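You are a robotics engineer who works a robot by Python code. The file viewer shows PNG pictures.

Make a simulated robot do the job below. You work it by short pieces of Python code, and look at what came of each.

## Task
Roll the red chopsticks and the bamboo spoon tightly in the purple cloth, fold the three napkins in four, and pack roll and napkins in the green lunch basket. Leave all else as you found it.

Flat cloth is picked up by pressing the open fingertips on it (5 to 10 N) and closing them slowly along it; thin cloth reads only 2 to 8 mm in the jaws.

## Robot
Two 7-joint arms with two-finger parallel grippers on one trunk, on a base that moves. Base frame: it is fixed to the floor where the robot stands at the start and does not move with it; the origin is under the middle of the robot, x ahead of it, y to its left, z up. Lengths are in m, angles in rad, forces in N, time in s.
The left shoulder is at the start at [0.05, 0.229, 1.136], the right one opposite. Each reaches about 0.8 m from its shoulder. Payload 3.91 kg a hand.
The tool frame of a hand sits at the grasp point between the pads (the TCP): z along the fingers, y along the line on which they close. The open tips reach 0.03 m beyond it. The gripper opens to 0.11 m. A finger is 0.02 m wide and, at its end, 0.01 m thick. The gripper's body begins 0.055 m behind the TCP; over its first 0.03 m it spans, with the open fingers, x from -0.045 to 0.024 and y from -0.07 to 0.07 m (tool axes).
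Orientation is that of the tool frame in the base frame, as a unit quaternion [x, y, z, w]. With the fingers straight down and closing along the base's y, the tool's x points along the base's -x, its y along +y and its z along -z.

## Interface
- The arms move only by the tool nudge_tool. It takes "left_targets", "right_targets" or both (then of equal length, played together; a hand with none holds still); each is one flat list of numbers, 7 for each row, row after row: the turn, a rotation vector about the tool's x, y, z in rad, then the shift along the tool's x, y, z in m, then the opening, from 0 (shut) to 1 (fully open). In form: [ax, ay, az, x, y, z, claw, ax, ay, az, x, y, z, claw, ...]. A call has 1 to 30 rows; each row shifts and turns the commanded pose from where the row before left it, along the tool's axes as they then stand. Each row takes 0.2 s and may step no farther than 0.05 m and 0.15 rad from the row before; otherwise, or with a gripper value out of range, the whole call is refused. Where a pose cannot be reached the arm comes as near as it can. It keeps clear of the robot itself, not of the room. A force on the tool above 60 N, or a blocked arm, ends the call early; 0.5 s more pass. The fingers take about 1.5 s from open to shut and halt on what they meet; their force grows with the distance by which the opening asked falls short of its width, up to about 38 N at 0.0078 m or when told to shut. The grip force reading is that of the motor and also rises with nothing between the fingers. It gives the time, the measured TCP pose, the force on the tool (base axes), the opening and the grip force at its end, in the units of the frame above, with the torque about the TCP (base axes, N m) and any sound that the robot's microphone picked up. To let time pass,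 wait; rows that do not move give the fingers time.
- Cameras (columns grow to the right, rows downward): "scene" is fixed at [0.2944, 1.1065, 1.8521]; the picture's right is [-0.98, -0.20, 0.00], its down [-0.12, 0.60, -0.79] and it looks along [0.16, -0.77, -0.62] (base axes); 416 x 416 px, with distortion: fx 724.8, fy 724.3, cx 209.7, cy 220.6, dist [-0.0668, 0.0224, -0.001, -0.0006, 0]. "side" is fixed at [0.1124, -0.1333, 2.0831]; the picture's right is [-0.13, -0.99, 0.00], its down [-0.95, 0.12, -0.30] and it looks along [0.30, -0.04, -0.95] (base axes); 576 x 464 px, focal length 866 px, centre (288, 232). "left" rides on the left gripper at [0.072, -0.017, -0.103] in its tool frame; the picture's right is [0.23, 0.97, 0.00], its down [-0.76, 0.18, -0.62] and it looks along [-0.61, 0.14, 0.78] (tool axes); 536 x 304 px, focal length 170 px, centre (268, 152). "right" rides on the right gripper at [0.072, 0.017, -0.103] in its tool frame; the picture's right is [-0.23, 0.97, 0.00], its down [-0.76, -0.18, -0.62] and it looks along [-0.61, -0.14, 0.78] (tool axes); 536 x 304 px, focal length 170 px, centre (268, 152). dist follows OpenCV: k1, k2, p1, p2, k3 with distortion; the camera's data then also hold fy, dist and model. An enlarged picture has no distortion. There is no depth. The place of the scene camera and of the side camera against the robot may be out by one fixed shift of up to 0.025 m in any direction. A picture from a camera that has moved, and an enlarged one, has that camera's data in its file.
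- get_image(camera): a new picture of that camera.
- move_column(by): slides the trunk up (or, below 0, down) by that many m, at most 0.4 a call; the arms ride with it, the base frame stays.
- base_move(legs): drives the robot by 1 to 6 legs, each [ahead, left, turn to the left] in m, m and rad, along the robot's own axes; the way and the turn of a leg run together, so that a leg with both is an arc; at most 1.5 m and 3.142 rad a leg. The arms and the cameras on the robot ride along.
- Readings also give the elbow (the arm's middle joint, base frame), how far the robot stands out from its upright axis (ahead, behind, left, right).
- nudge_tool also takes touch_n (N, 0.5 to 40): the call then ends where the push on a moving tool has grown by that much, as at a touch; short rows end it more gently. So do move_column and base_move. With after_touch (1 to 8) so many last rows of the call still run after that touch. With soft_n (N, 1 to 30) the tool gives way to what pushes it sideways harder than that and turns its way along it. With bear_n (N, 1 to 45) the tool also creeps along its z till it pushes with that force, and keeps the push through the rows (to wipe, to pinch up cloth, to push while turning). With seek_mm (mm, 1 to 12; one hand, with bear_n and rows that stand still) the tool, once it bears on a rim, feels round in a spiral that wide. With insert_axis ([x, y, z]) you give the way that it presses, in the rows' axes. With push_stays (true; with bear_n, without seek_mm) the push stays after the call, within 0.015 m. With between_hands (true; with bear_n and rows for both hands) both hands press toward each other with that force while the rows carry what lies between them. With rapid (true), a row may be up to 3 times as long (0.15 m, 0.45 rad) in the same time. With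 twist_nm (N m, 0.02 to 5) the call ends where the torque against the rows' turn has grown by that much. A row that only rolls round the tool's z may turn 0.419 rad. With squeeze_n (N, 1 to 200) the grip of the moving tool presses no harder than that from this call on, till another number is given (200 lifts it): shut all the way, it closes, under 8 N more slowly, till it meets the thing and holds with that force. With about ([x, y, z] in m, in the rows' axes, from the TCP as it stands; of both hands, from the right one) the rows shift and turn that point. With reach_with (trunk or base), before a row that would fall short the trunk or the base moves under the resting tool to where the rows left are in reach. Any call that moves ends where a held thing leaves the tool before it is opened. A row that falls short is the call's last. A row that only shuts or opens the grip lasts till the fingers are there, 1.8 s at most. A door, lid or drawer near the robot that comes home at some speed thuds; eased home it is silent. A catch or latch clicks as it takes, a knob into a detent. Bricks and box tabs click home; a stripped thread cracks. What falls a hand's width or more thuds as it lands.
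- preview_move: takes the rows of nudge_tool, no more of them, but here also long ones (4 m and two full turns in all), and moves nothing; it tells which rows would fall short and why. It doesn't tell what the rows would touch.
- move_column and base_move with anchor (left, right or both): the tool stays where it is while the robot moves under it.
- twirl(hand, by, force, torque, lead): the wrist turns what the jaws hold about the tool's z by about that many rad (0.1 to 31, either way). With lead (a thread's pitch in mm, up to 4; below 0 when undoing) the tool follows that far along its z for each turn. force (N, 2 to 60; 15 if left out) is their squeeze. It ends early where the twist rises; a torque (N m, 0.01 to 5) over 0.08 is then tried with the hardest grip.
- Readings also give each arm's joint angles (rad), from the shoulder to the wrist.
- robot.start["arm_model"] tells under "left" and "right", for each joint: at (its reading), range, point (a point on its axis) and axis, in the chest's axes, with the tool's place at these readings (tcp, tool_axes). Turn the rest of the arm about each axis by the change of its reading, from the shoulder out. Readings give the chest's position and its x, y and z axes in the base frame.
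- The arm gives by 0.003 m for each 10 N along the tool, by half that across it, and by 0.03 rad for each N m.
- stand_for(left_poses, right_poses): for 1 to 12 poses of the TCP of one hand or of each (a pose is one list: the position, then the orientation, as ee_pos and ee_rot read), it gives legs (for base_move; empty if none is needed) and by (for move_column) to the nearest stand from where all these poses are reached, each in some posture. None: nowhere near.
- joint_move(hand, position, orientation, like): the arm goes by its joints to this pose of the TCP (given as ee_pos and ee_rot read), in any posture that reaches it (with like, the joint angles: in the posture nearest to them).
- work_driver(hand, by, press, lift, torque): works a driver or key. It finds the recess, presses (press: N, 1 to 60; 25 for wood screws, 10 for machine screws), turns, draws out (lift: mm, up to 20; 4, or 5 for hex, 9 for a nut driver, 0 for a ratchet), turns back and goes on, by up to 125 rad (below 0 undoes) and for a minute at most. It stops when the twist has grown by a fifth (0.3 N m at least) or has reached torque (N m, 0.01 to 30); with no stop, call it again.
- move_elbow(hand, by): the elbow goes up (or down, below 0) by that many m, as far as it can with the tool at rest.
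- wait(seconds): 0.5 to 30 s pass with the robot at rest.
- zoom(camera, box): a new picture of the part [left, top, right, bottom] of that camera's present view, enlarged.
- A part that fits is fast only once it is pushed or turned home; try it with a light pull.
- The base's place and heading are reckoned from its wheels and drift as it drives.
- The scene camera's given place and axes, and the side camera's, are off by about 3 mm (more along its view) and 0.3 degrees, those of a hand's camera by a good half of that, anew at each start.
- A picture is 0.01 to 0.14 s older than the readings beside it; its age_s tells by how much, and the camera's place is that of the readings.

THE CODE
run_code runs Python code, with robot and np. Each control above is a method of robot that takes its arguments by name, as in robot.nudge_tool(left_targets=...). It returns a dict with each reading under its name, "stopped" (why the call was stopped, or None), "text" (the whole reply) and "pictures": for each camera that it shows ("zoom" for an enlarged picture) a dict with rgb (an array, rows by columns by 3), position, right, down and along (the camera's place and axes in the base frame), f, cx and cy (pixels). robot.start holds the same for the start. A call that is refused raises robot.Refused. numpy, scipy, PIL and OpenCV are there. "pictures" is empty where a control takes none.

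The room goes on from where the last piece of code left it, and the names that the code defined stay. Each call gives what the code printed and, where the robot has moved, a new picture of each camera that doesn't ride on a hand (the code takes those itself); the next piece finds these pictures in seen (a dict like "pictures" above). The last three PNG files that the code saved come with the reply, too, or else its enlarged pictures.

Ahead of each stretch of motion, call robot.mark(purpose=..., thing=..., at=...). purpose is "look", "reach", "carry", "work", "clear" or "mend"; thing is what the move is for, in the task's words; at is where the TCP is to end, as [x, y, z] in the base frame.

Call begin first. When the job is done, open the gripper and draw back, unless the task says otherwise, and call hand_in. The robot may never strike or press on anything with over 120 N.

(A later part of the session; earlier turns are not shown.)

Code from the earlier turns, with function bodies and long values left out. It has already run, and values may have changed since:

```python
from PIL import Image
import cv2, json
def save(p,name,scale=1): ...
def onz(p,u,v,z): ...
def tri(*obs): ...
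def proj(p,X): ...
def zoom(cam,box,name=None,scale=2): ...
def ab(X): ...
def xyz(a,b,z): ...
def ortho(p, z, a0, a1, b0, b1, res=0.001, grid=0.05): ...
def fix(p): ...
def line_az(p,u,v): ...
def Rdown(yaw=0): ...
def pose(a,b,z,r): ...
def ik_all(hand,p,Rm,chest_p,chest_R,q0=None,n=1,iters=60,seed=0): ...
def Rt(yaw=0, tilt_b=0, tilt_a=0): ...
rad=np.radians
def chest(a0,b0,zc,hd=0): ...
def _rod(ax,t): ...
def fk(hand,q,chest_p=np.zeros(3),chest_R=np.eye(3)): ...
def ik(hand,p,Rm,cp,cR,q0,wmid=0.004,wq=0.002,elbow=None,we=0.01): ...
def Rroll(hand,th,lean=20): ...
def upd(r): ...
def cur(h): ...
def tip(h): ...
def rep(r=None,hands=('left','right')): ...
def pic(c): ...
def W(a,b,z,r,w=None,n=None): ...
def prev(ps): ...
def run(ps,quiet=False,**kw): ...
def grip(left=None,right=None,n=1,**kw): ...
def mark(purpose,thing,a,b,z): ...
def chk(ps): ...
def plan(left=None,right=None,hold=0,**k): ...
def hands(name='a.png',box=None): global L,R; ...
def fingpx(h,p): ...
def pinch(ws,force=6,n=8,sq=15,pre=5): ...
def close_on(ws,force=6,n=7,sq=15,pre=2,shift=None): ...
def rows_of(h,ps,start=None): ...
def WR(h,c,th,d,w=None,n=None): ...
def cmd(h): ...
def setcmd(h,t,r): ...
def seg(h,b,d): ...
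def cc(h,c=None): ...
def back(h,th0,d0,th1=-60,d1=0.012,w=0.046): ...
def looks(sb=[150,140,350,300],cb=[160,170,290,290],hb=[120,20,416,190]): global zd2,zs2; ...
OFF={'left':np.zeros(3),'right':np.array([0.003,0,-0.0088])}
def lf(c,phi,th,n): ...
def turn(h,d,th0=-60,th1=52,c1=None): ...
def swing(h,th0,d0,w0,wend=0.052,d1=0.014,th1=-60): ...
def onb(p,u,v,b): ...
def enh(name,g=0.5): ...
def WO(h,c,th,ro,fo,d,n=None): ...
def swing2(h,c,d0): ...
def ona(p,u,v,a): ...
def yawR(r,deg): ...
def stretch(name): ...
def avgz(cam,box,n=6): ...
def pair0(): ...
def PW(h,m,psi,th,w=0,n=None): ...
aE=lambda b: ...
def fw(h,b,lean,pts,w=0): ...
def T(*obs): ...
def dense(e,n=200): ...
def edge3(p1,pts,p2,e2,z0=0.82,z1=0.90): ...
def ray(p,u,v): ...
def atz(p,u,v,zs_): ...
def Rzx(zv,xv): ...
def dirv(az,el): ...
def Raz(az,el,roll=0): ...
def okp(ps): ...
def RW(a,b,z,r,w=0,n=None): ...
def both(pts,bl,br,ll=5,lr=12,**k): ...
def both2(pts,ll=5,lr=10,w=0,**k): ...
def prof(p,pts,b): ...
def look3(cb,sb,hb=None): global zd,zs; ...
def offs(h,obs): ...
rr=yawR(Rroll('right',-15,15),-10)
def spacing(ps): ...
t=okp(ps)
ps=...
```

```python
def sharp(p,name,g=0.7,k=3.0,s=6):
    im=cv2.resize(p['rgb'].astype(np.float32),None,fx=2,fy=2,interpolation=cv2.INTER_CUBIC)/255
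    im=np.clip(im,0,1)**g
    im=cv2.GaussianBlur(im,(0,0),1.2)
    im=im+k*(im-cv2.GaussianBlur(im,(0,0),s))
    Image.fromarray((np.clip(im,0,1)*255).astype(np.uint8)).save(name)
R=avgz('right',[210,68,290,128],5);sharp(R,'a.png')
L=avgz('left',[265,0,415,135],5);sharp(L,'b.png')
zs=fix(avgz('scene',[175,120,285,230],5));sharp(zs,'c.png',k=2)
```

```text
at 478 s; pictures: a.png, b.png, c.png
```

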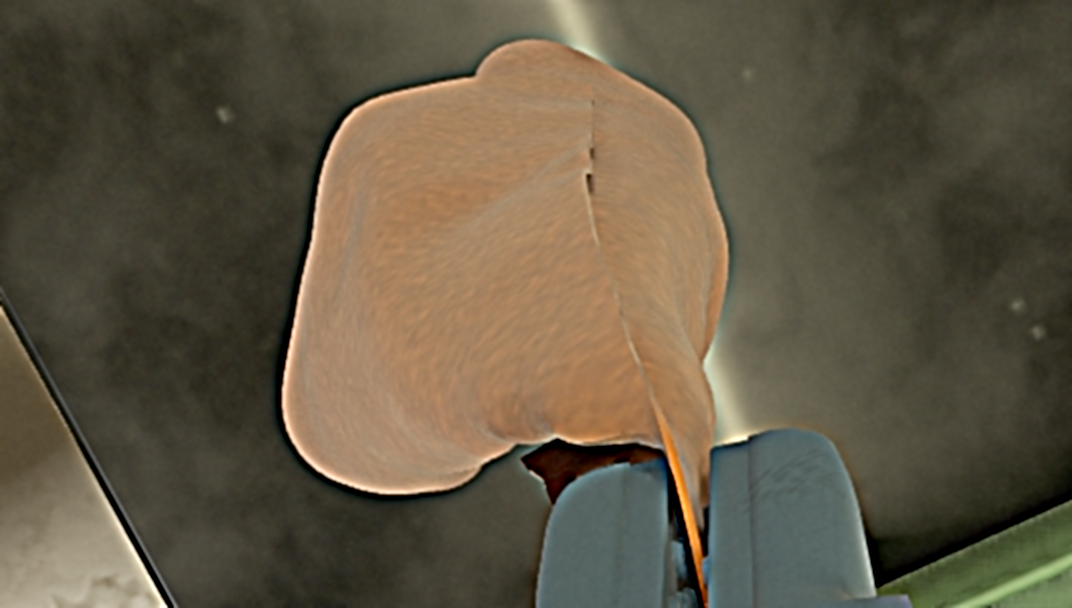

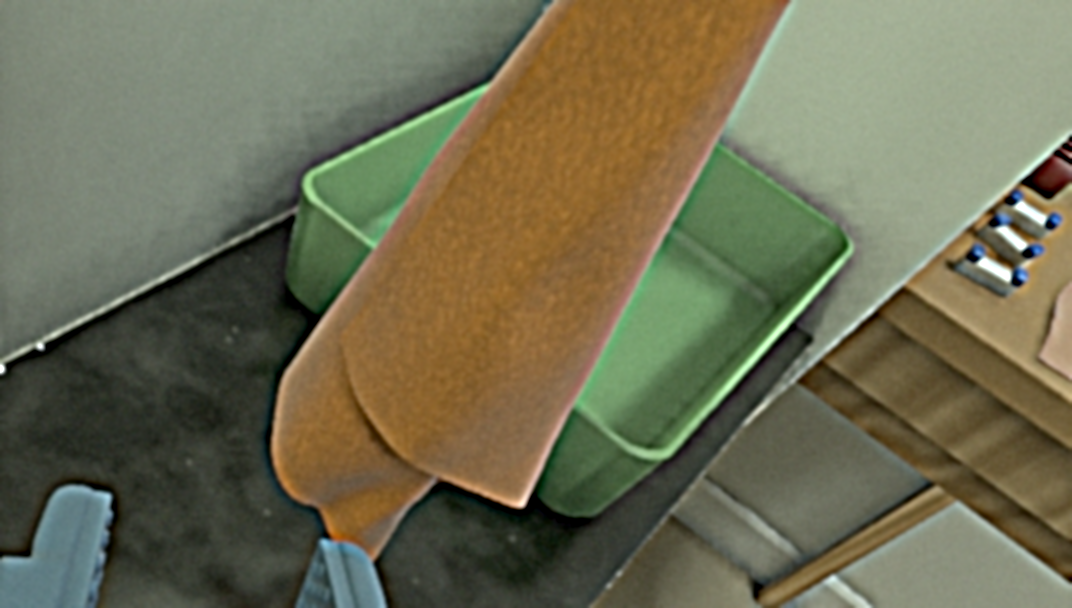

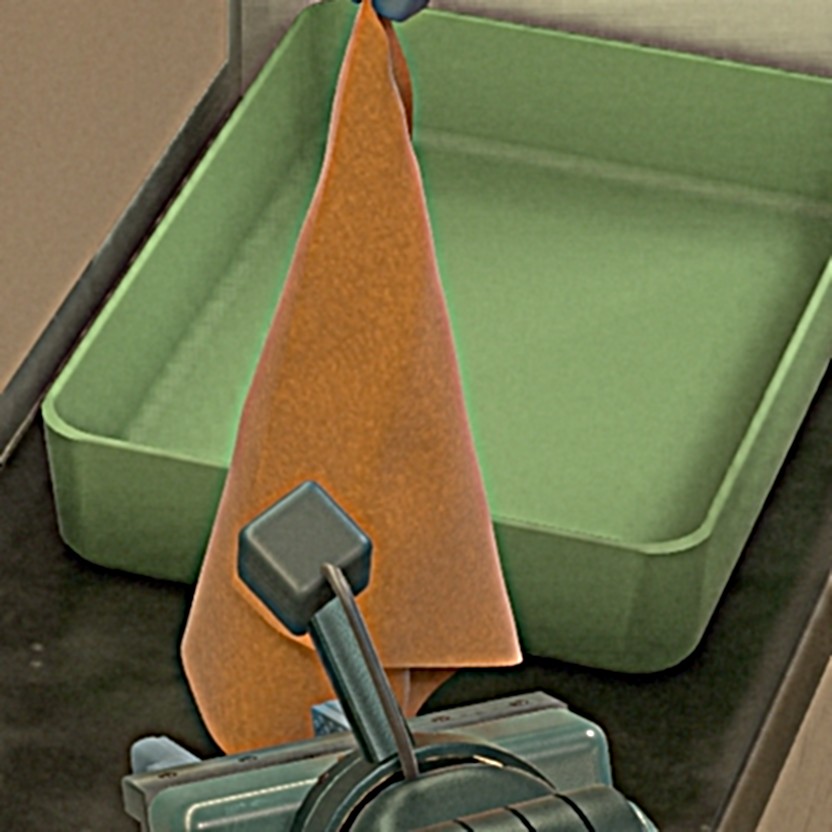

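```python
mark('work','orange napkin, turn its second corner to the left hand',0.53,-0.085,1.14)
rr=Rt(rad(10),rad(-18),rad(-8))
ps=plan(right=[RW(0.54,-0.075,1.115,rr)],N=20)
t=okp(ps);print(t)
if 'every row is in reach' in t:
    run(ps);upd(robot.wait(seconds=1.0))
    look3([150,120,290,260],[180,110,360,270])
```

```text
every row is in reach
t 482.1 stopped: None
  right tip [ 0.5434 -0.075   1.1067] x [-0.94 -0.13 -0.33] z [ 0.31  0.13 -0.94] w 0.0018 gf 22.9 F [0.6, 0.8, -0.2] 
      q [2.14, 0.15, -1.51, 0.86, -1.34, 1.72, -2.52] elbow [ 0.28 -0.28  1.17]
   ["right joints allow a turn about the tool's z of: [5.585, -0.349]"]
at 483 s; pictures: scene, side, a.png, c.png, b.png
```

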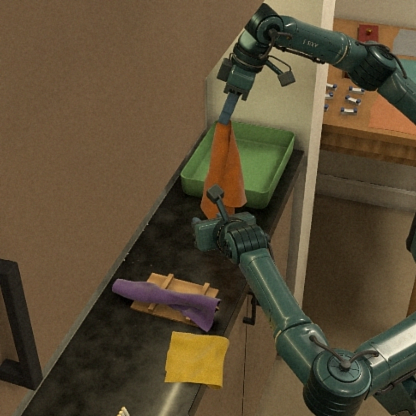

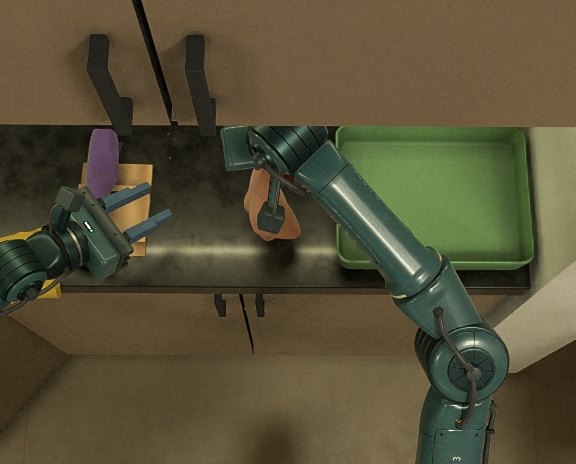

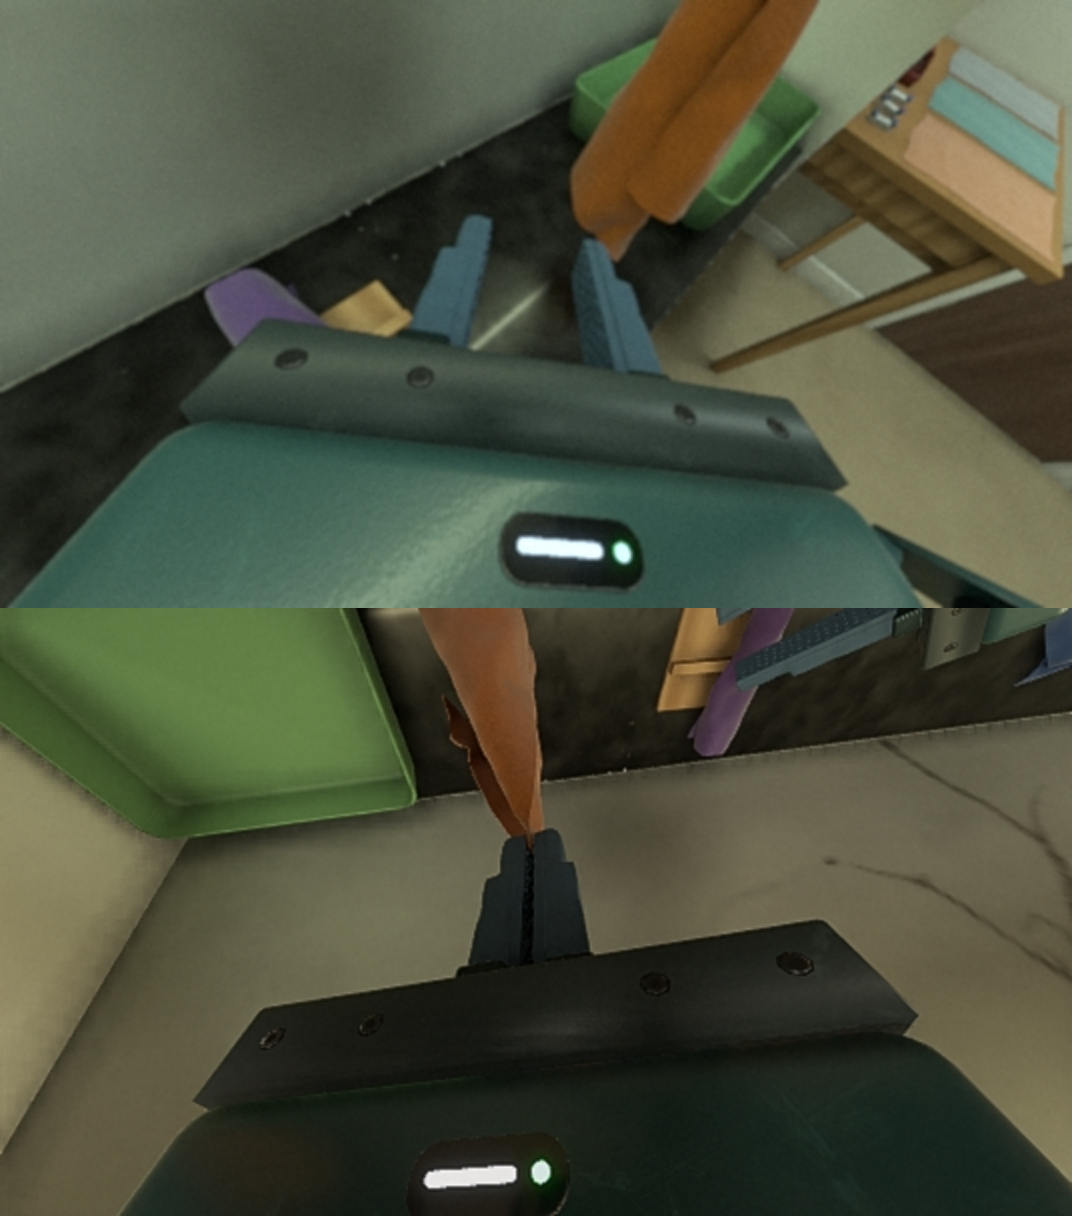

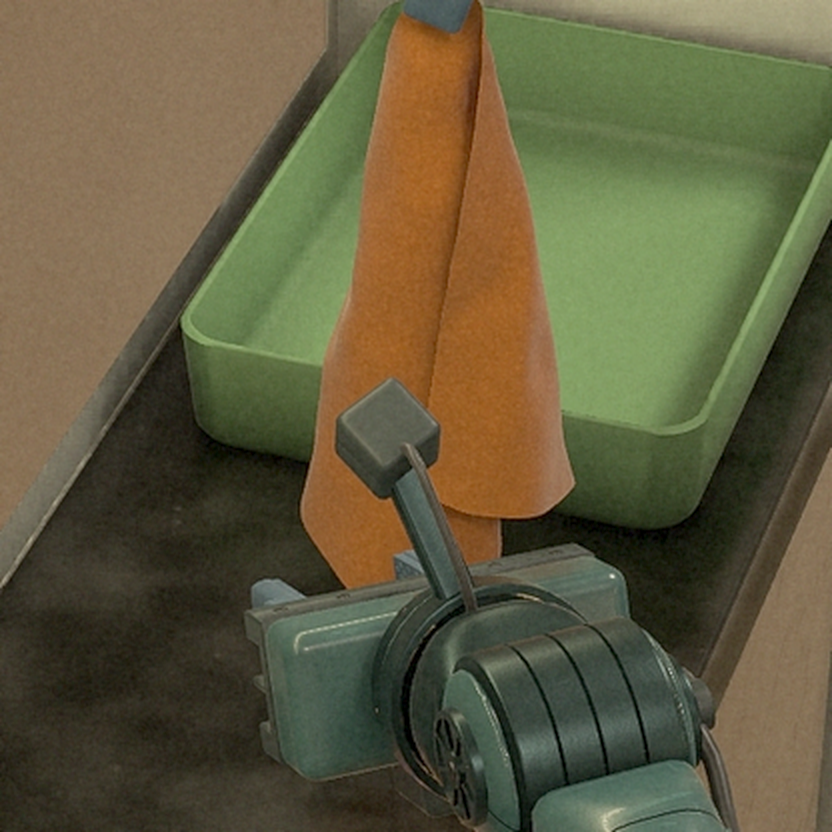

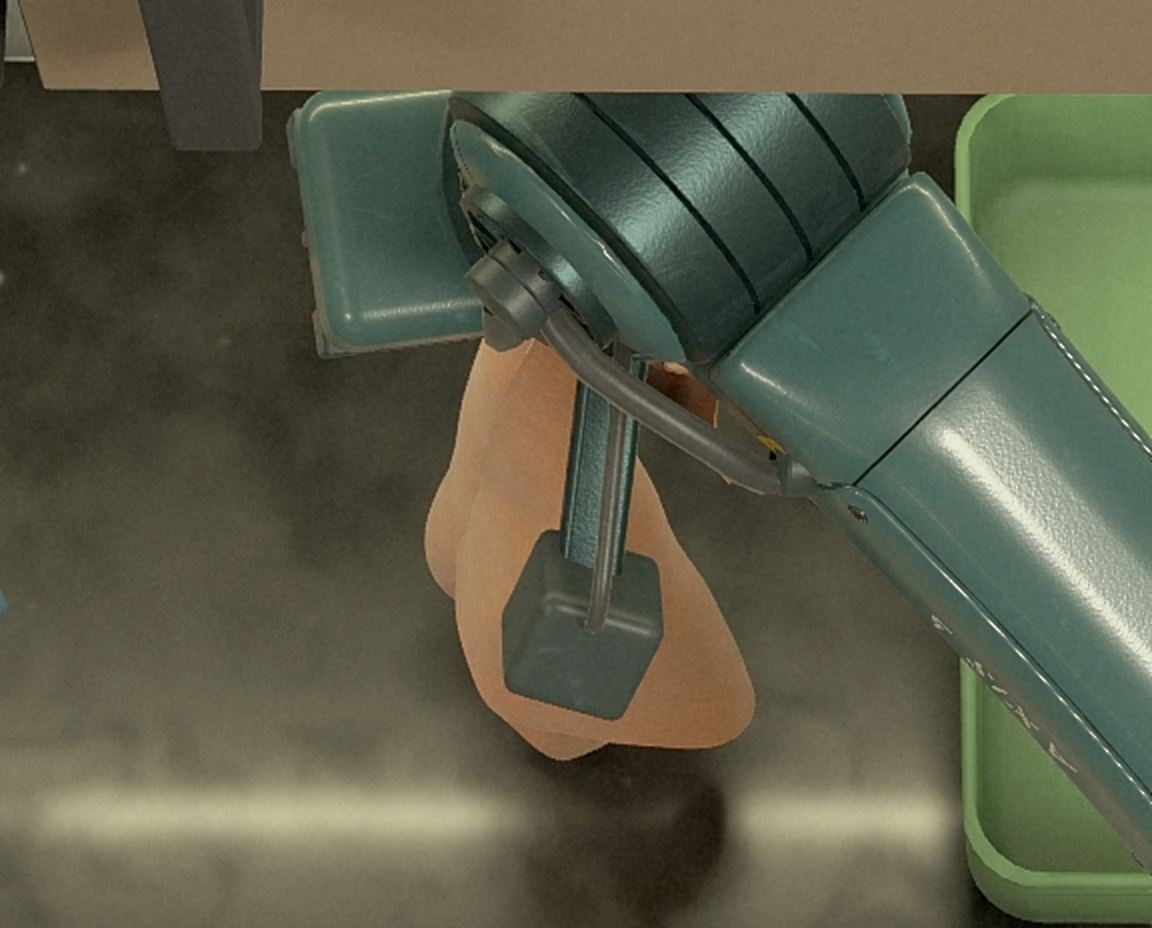

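```python
R=avgz('right',[200,0,320,130],4);sharp(R,'a.png',k=1.5)
L=avgz('left',[270,40,380,140],5);sharp(L,'b.png',k=1.5)
zs=fix(avgz('scene',[190,110,260,180],4));sharp(zs,'c.png',k=1.5)
```

```text
at 483 s; pictures: a.png, b.png, c.png
```

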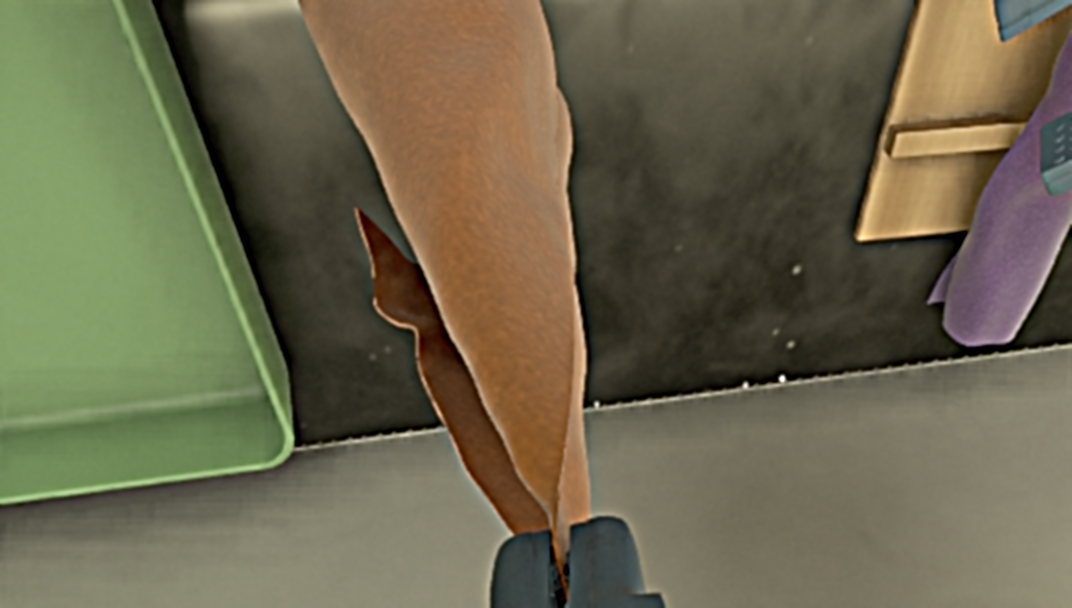

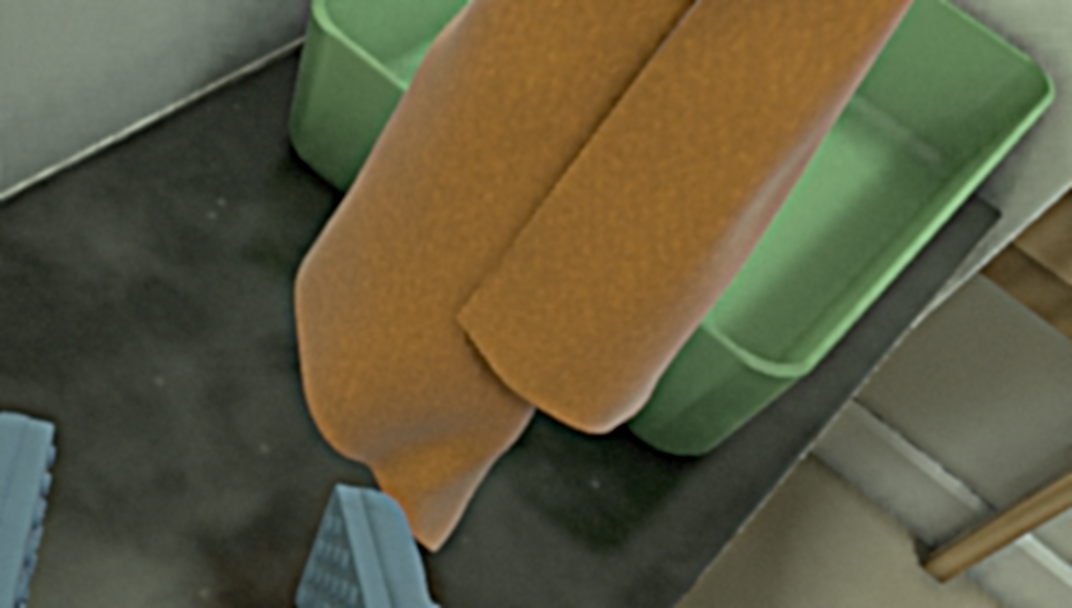

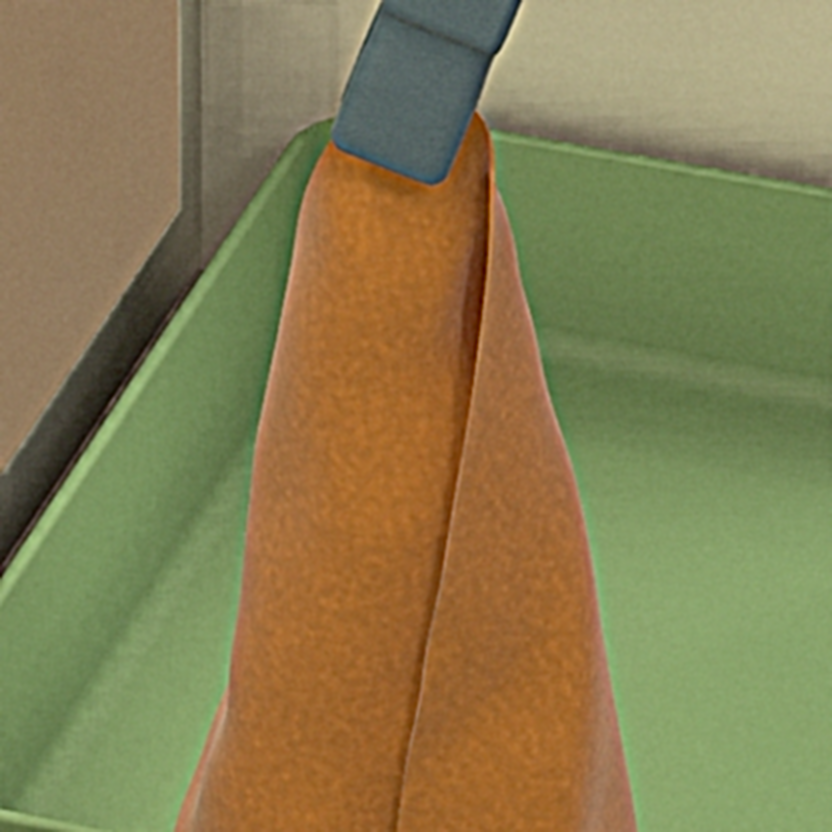

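```python
zd=fix(zoom('side',[220,170,320,255]));zs2=fix(zoom('scene',[175,150,275,250],'c.png'));save(zd,'b.png',2);enh('b.png',0.7)
print('N ray',atz(L,430,548,[0.826,0.84,0.86]))
print('H ray',atz(L,458,320,[0.90,0.92,0.94,0.96]))
edge_R=[(553,520),(560,470),(570,400),(575,330),(575,270)]
edge_S=[(478,115),(492,140),(492,200),(482,320),(462,450),(440,580),(415,720),(398,830)]
e=edge3(zs,edge_S[1:],R,edge_R+[(570,200),(560,100)],0.95,1.13)
print(tip('right')-OFF['right'])
```

```text
N ray [array([ 0.5106, -0.0811,  0.826 ]), array([ 0.509 , -0.0688,  0.84  ]), array([ 0.5066, -0.0512,  0.86  ])]
H ray [array([ 0.5441, -0.0855,  0.9   ]), array([ 0.5374, -0.0609,  0.92  ]), array([ 0.5308, -0.0363,  0.94  ]), array([ 0.5241, -0.0117,  0.96  ])]
(492, 140) [ 0.5181 -0.0778  1.1155] 1.1
(492, 200) [ 0.5172 -0.0758  1.105 ] 1.1
(482, 320) [ 0.5171 -0.0708  1.084 ] 0.9
(462, 450) [ 0.5189 -0.0663  1.06  ] 0.6
(440, 580) [ 0.5213 -0.0624  1.035 ] 0.5
(415, 720) [ 0.5244 -0.059   1.007 ] 0.2
(398, 830) [ 0.5265 -0.0565  0.9845] 0.4
[ 0.54036396 -0.07512805  1.11533126]
at 483 s; pictures: c.png, b.png
```

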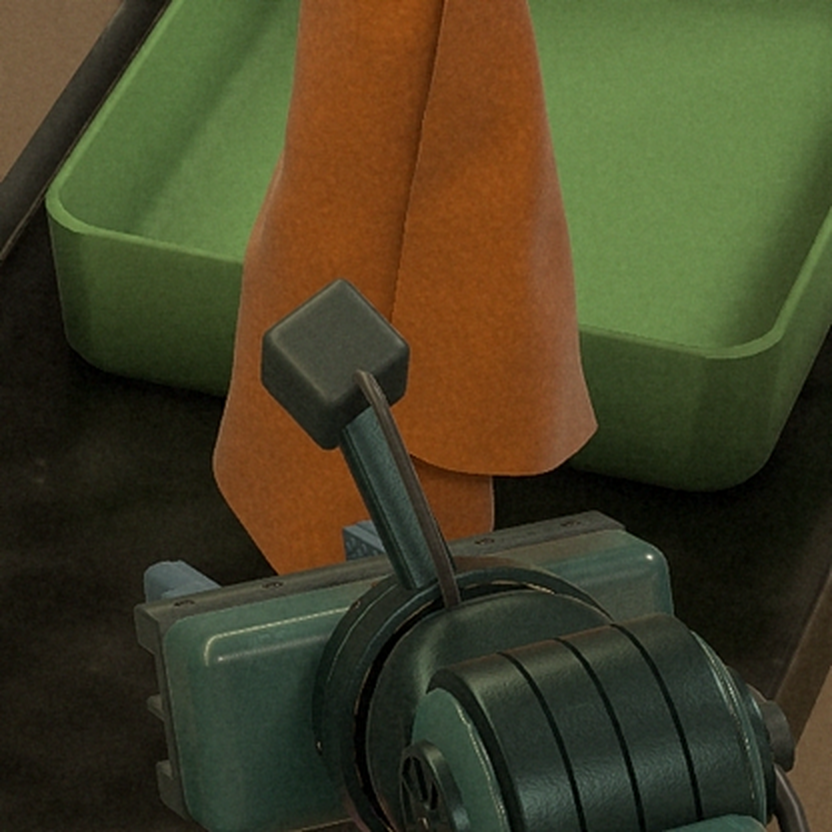

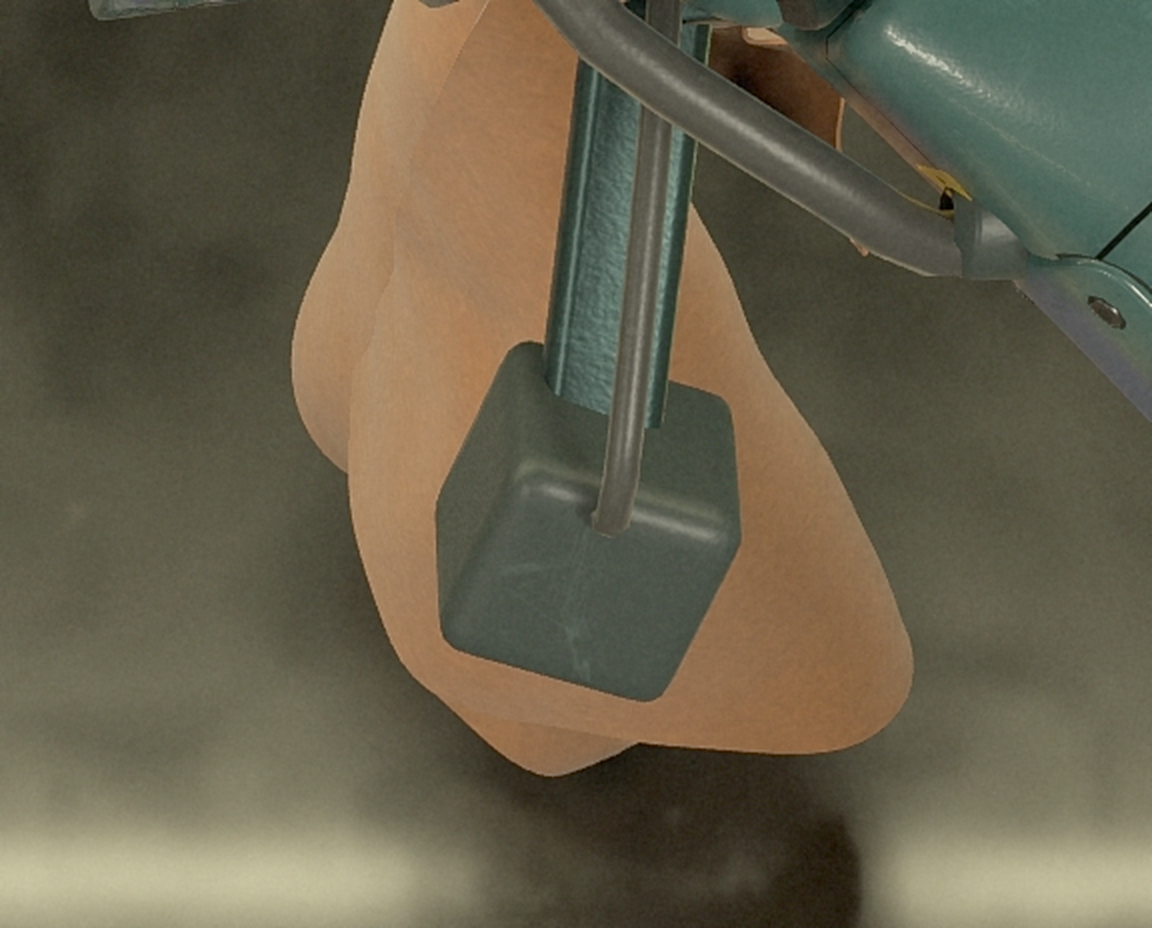

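```python
mark('reach','orange napkin, second corner',0.47,0.02,0.95)
rr2=yawR(Rroll('right',-15,8),-15)
ps=plan(right=[RW(0.545,-0.068,1.135,Rt(rad(-8),rad(-18),rad(-8)),n=3),RW(0.56,-0.05,1.135,rr2,n=14),RW(0.56,-0.05,1.118,rr2,n=4)],
        left=[W(0.50,0.075,0.97,Raz(-48,24),0.04,n=3),W(0.455,0.045,0.95,Raz(-38,20),0.04,n=18)])
t=okp(ps);print(t)
if 'every row is in reach' in t:
    run(ps);upd(robot.wait(seconds=0.8))
    look3([150,120,290,260],[180,110,360,270])
```

```text
right hand would fall short: row 18 (row 18: the arm is stretched; short by 0.002 m and 0.052 rad; another posture of the arm reaches the last pose; with reach_with the robot looks for a place from which the rows are in reach)
at 483 s; pictures: scene, side
```

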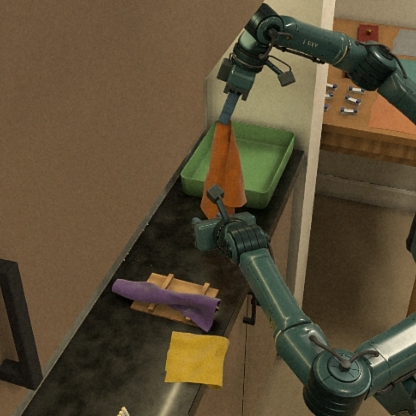

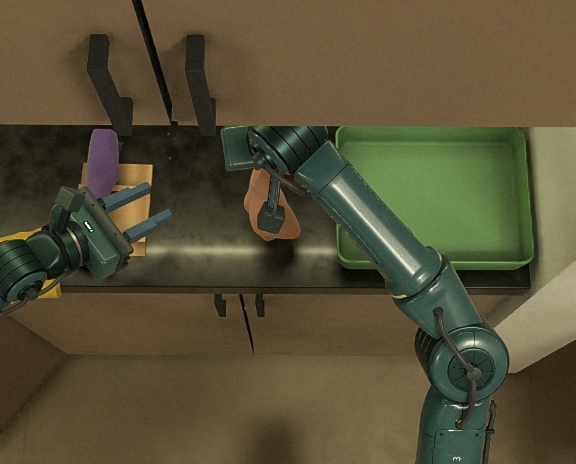

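```python
rr2=Rt(rad(-105),rad(-20),rad(-12))
ps=plan(right=[RW(0.542,-0.072,1.132,Rt(rad(-8),rad(-19),rad(-9)),n=3),RW(0.55,-0.06,1.132,rr2,n=15)],
        left=[W(0.50,0.075,0.97,Raz(-48,24),0.04,n=3),W(0.445,0.04,0.96,Raz(-38,20),0.04,n=15)])
t=okp(ps);print(t)
if 'every row is in reach' in t:
    run(ps);upd(robot.wait(seconds=1.0))
    look3([150,120,290,260],[180,110,360,270])
```

```text
every row is in reach
t 487.8 stopped: None
  left tip [0.4451 0.0402 0.9597] x [ 0.27 -0.21  0.94] z [ 0.74 -0.58 -0.34] w 0.0389 gf 0.2 F [-0.5, -2.4, -1.9] 
      q [1.59, 1.02, -1.47, 2.37, -2.46, 0.79, 1.08] elbow [0.19 0.45 1.01]
  right tip [ 0.5525 -0.06    1.1237] x [0.24 0.93 0.29] z [ 0.35  0.19 -0.92] w 0.0018 gf 22.9 F [0.9, 1.3, -0.2] 
      q [2.2, 0.12, -1.62, 0.79, -1.22, 1.62, -0.53] elbow [ 0.27 -0.27  1.19]
   ["left joints allow a turn about the tool's z of: [4.712, -3.316]", "right joints allow a turn about the tool's z of: [3.665, -2.443]"]
at 489 s; pictures: scene, side, a.png, c.png, b.png
```

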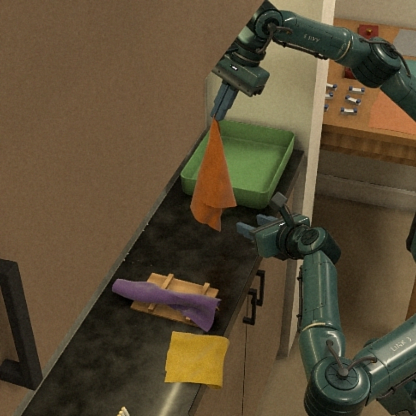

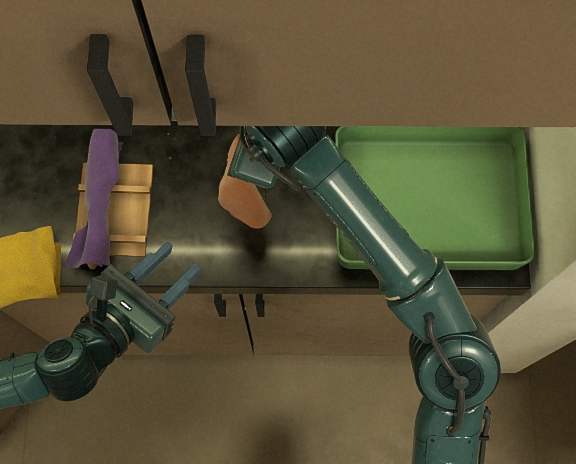

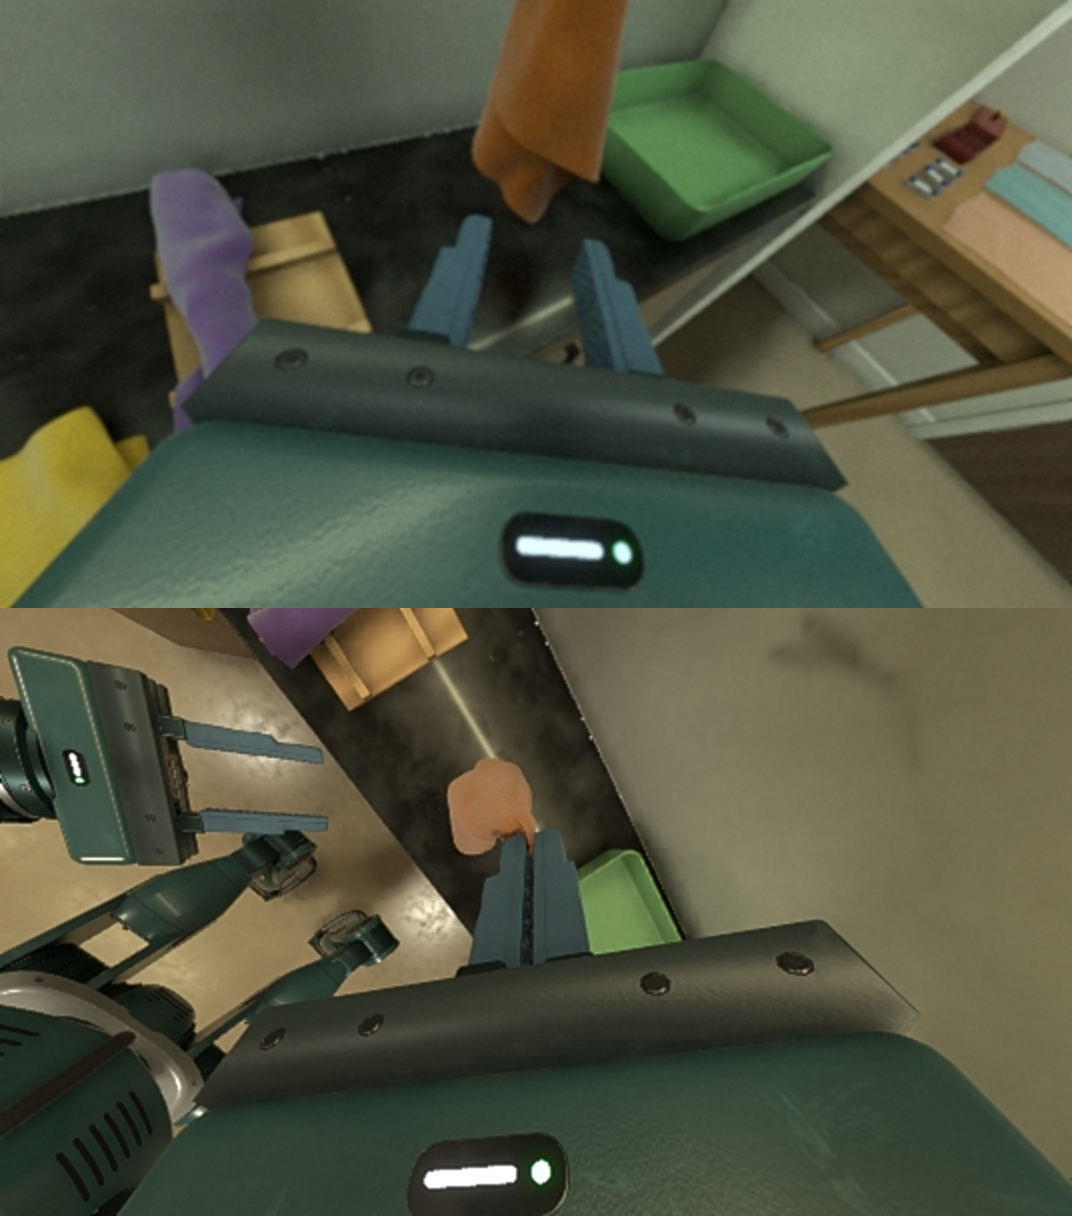

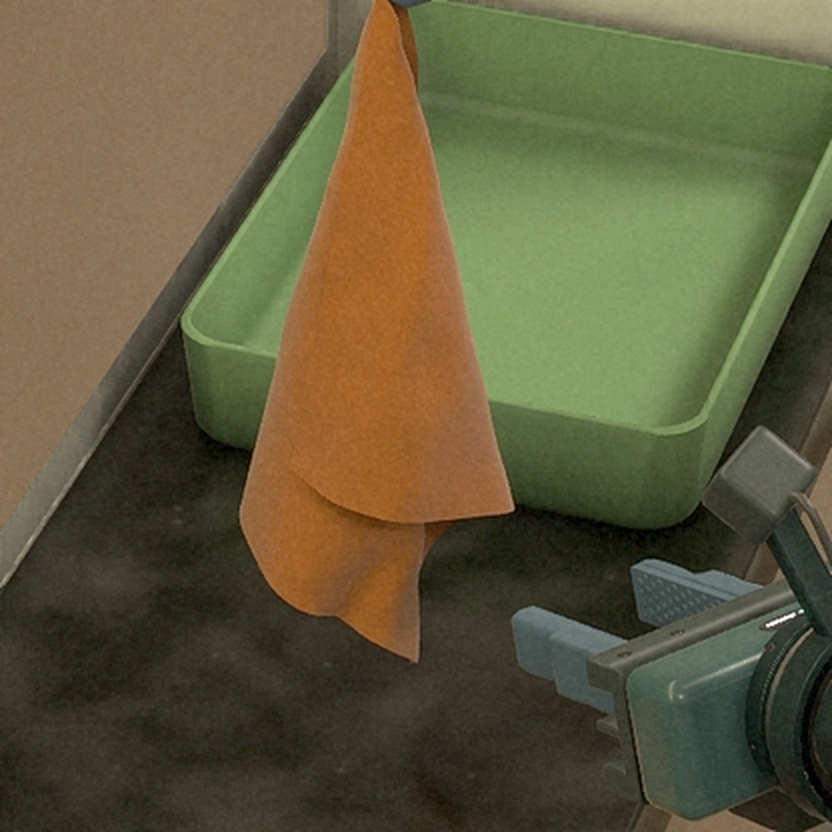

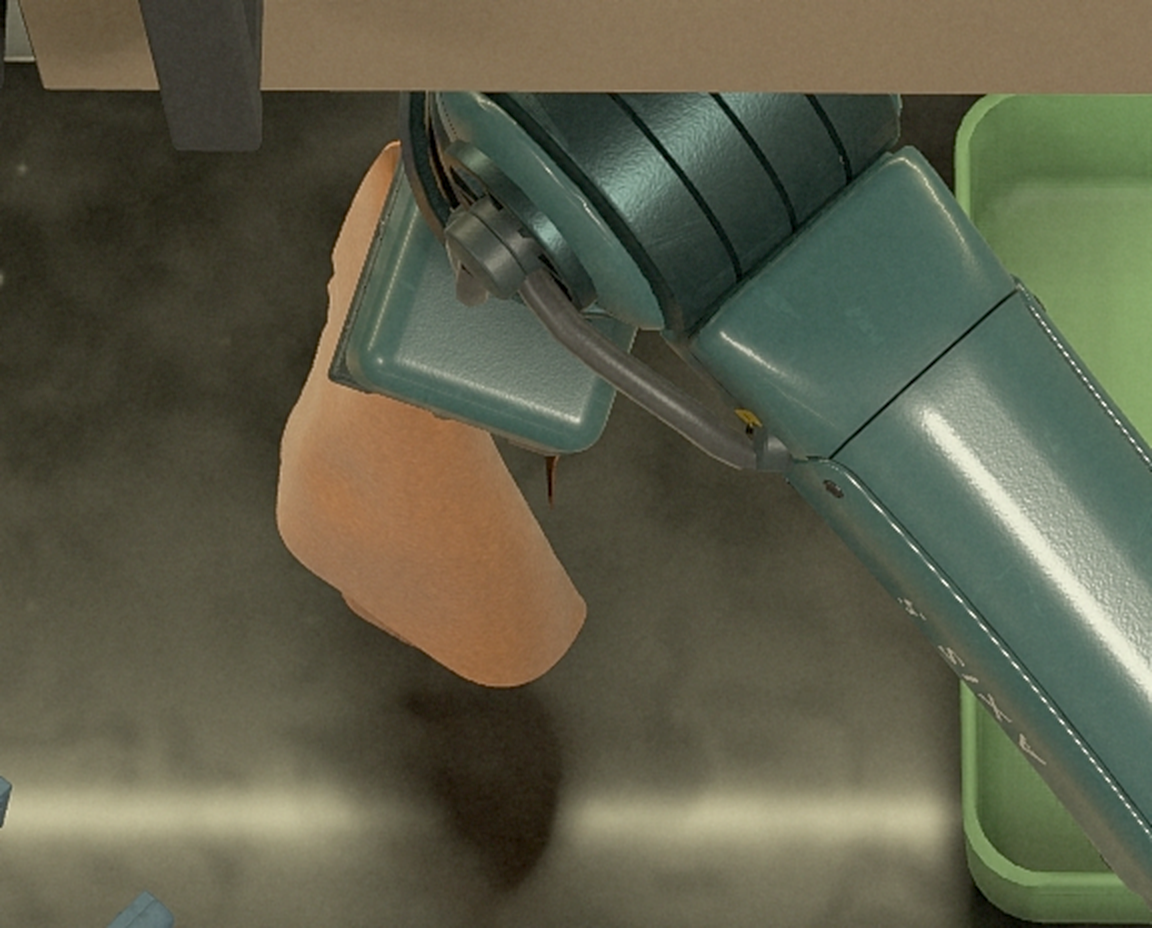

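```python
rr3=yawR(rr2,-88)
ps=plan(right=[RW(0.53,-0.09,1.128,yawR(rr2,-35),n=6),RW(0.50,-0.115,1.118,rr3,n=9)],
        left=[W(0.425,0.0,0.96,Raz(-48,20),0.04)])
t=okp(ps);print(t)
if 'every row is in reach' in t:
    run(ps);upd(robot.wait(seconds=1.0))
    look3([180,120,320,260],[200,130,380,290])
```

```text
every row is in reach
t 492.9 stopped: None
  left tip [ 0.4252 -0.      0.9594] x [ 0.23 -0.26  0.94] z [ 0.63 -0.7  -0.34] w 0.0389 gf 0.0 F [-0.3, -1.7, -1.2] 
      q [1.59, 0.97, -1.48, 2.34, -2.36, 0.67, 0.96] elbow [0.21 0.44 1.01]
  right tip [ 0.5027 -0.1151  1.1087] x [ 0.93 -0.21  0.29] z [ 0.21 -0.33 -0.92] w 0.0018 gf 23.7 F [0.5, 0.9, -0.2] 
      q [2.34, -0.01, -1.96, 0.83, -1.17, 1.91, 0.93] elbow [ 0.25 -0.24  1.22]
   ["left joints allow a turn about the tool's z of: [4.712, -3.316]", "right joints allow a turn about the tool's z of: [2.094, -3.84]"]
at 494 s; pictures: scene, side, a.png, c.png, b.png
```

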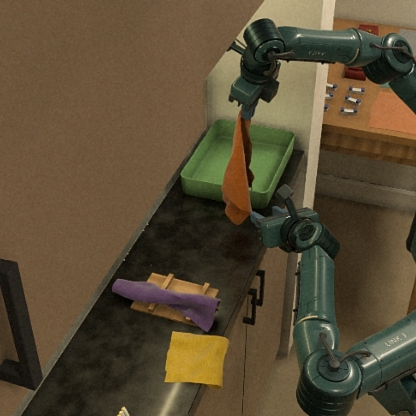

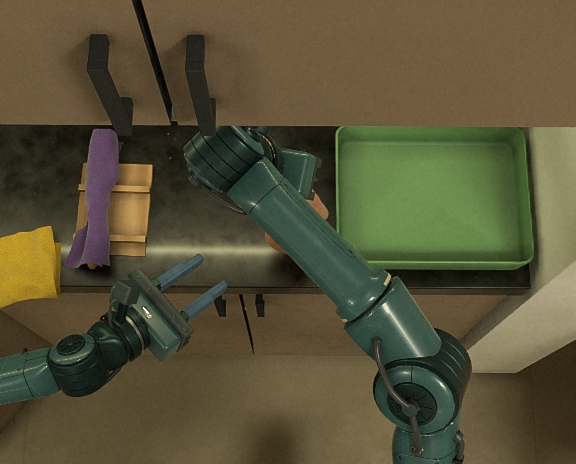

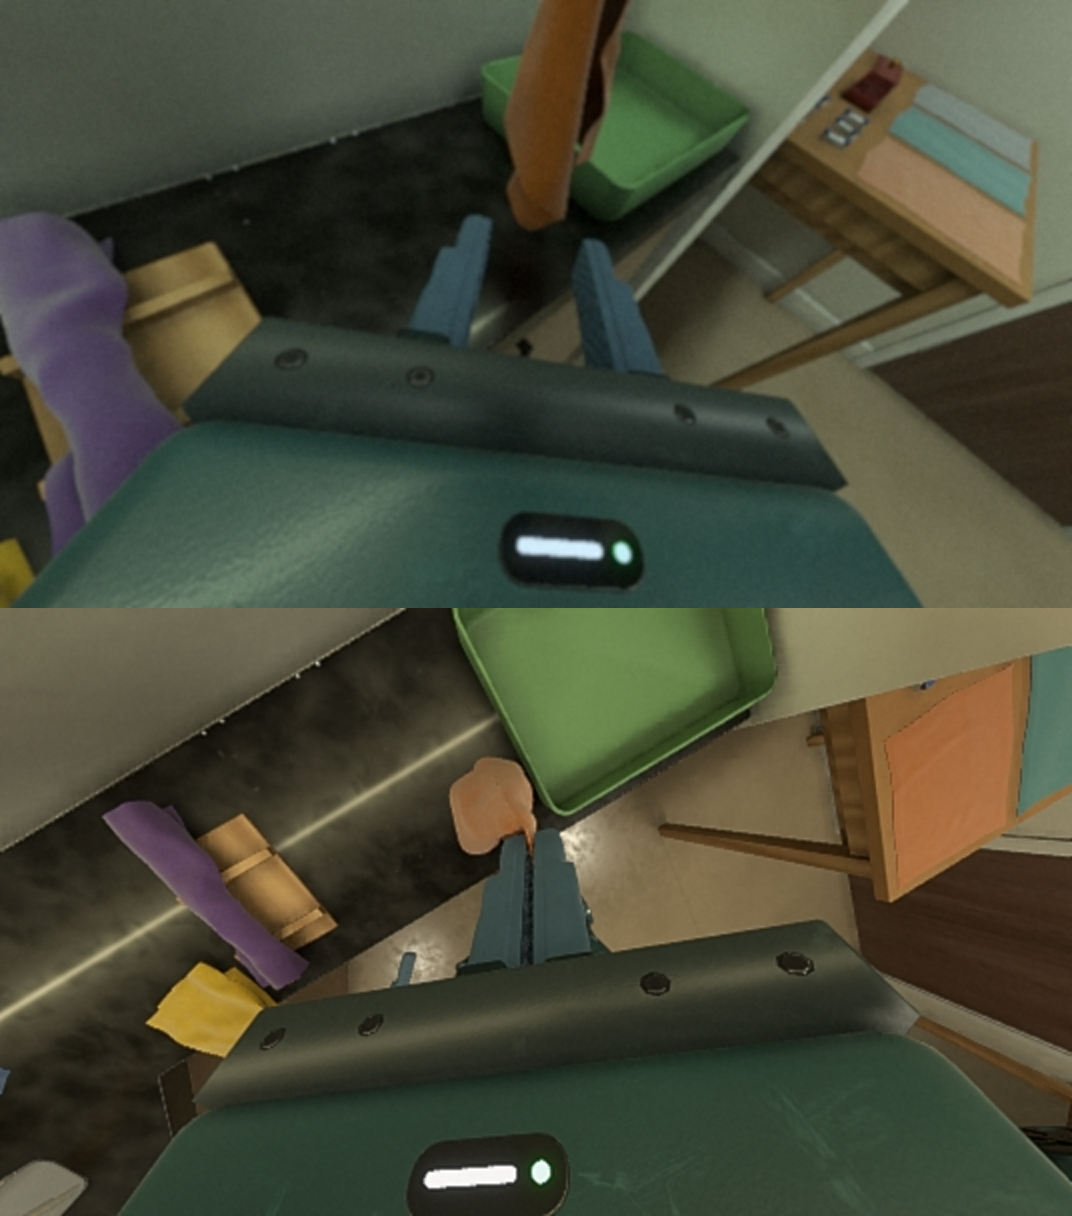

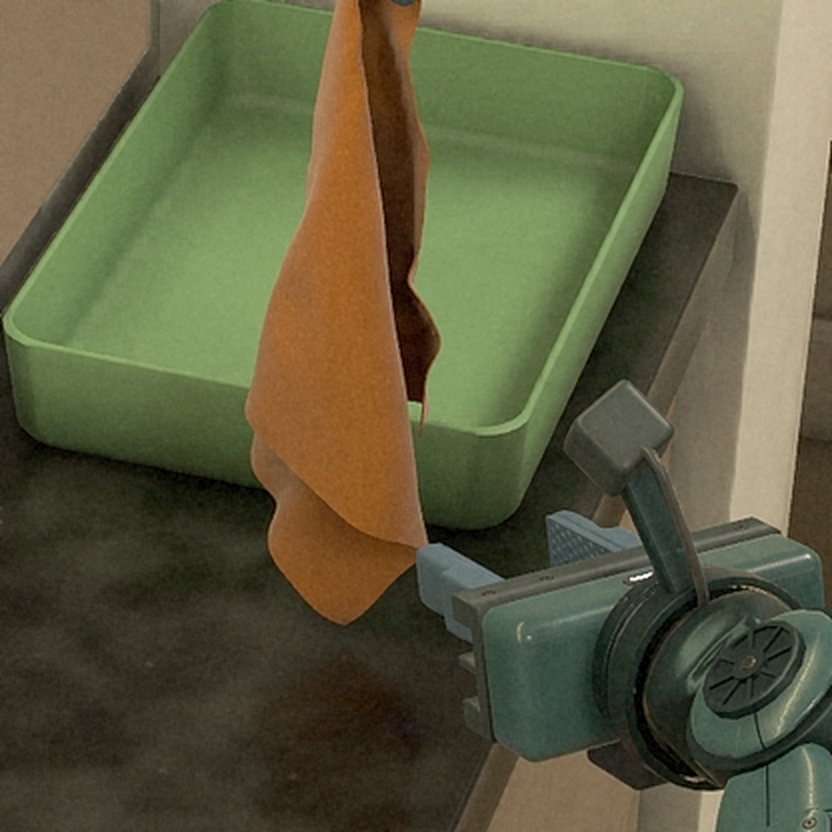

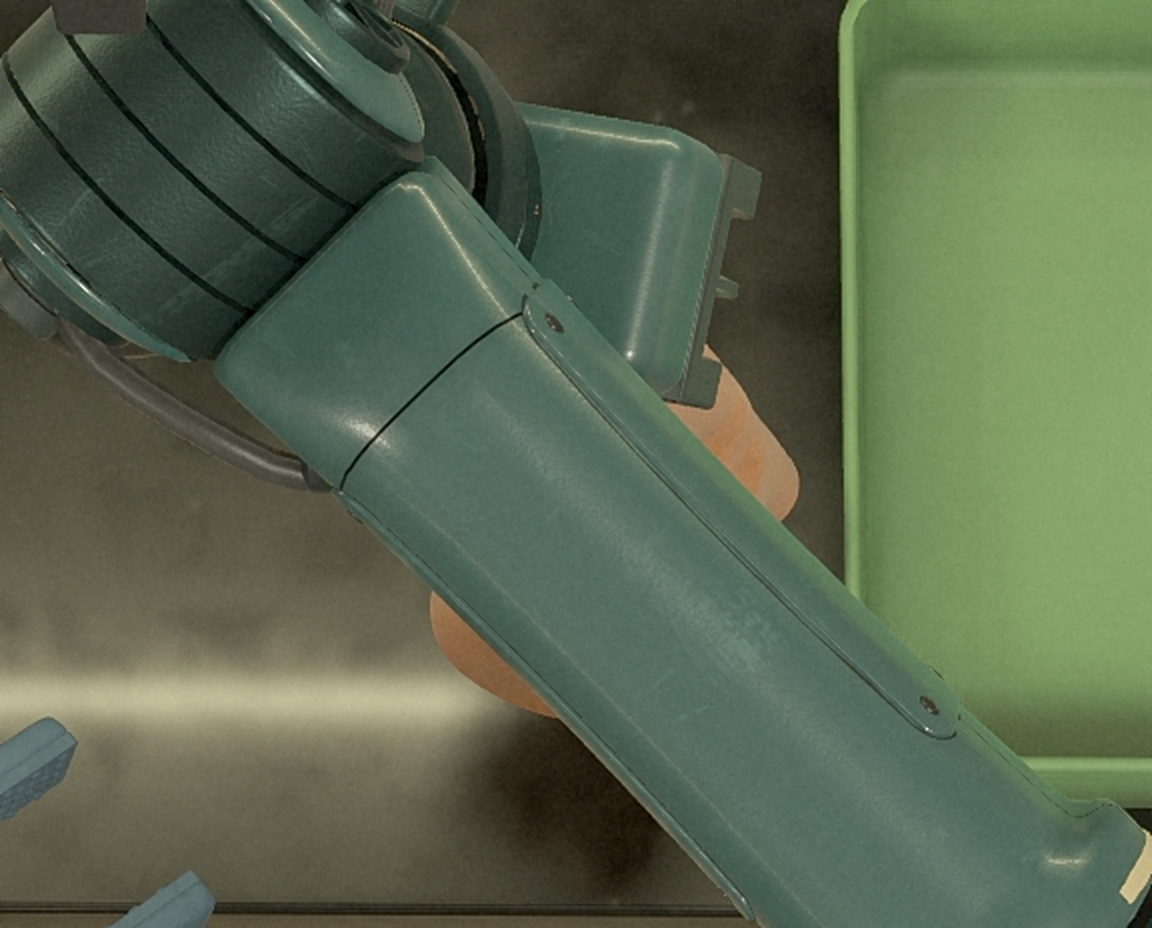

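```python
L=avgz('left',[245,20,345,120],5);sharp(L,'a.png',g=0.55,k=1)
zs=fix(avgz('scene',[220,160,285,225],4));sharp(zs,'c.png',g=0.6,k=1)
```

```text
at 494 s; pictures: a.png, c.png
```

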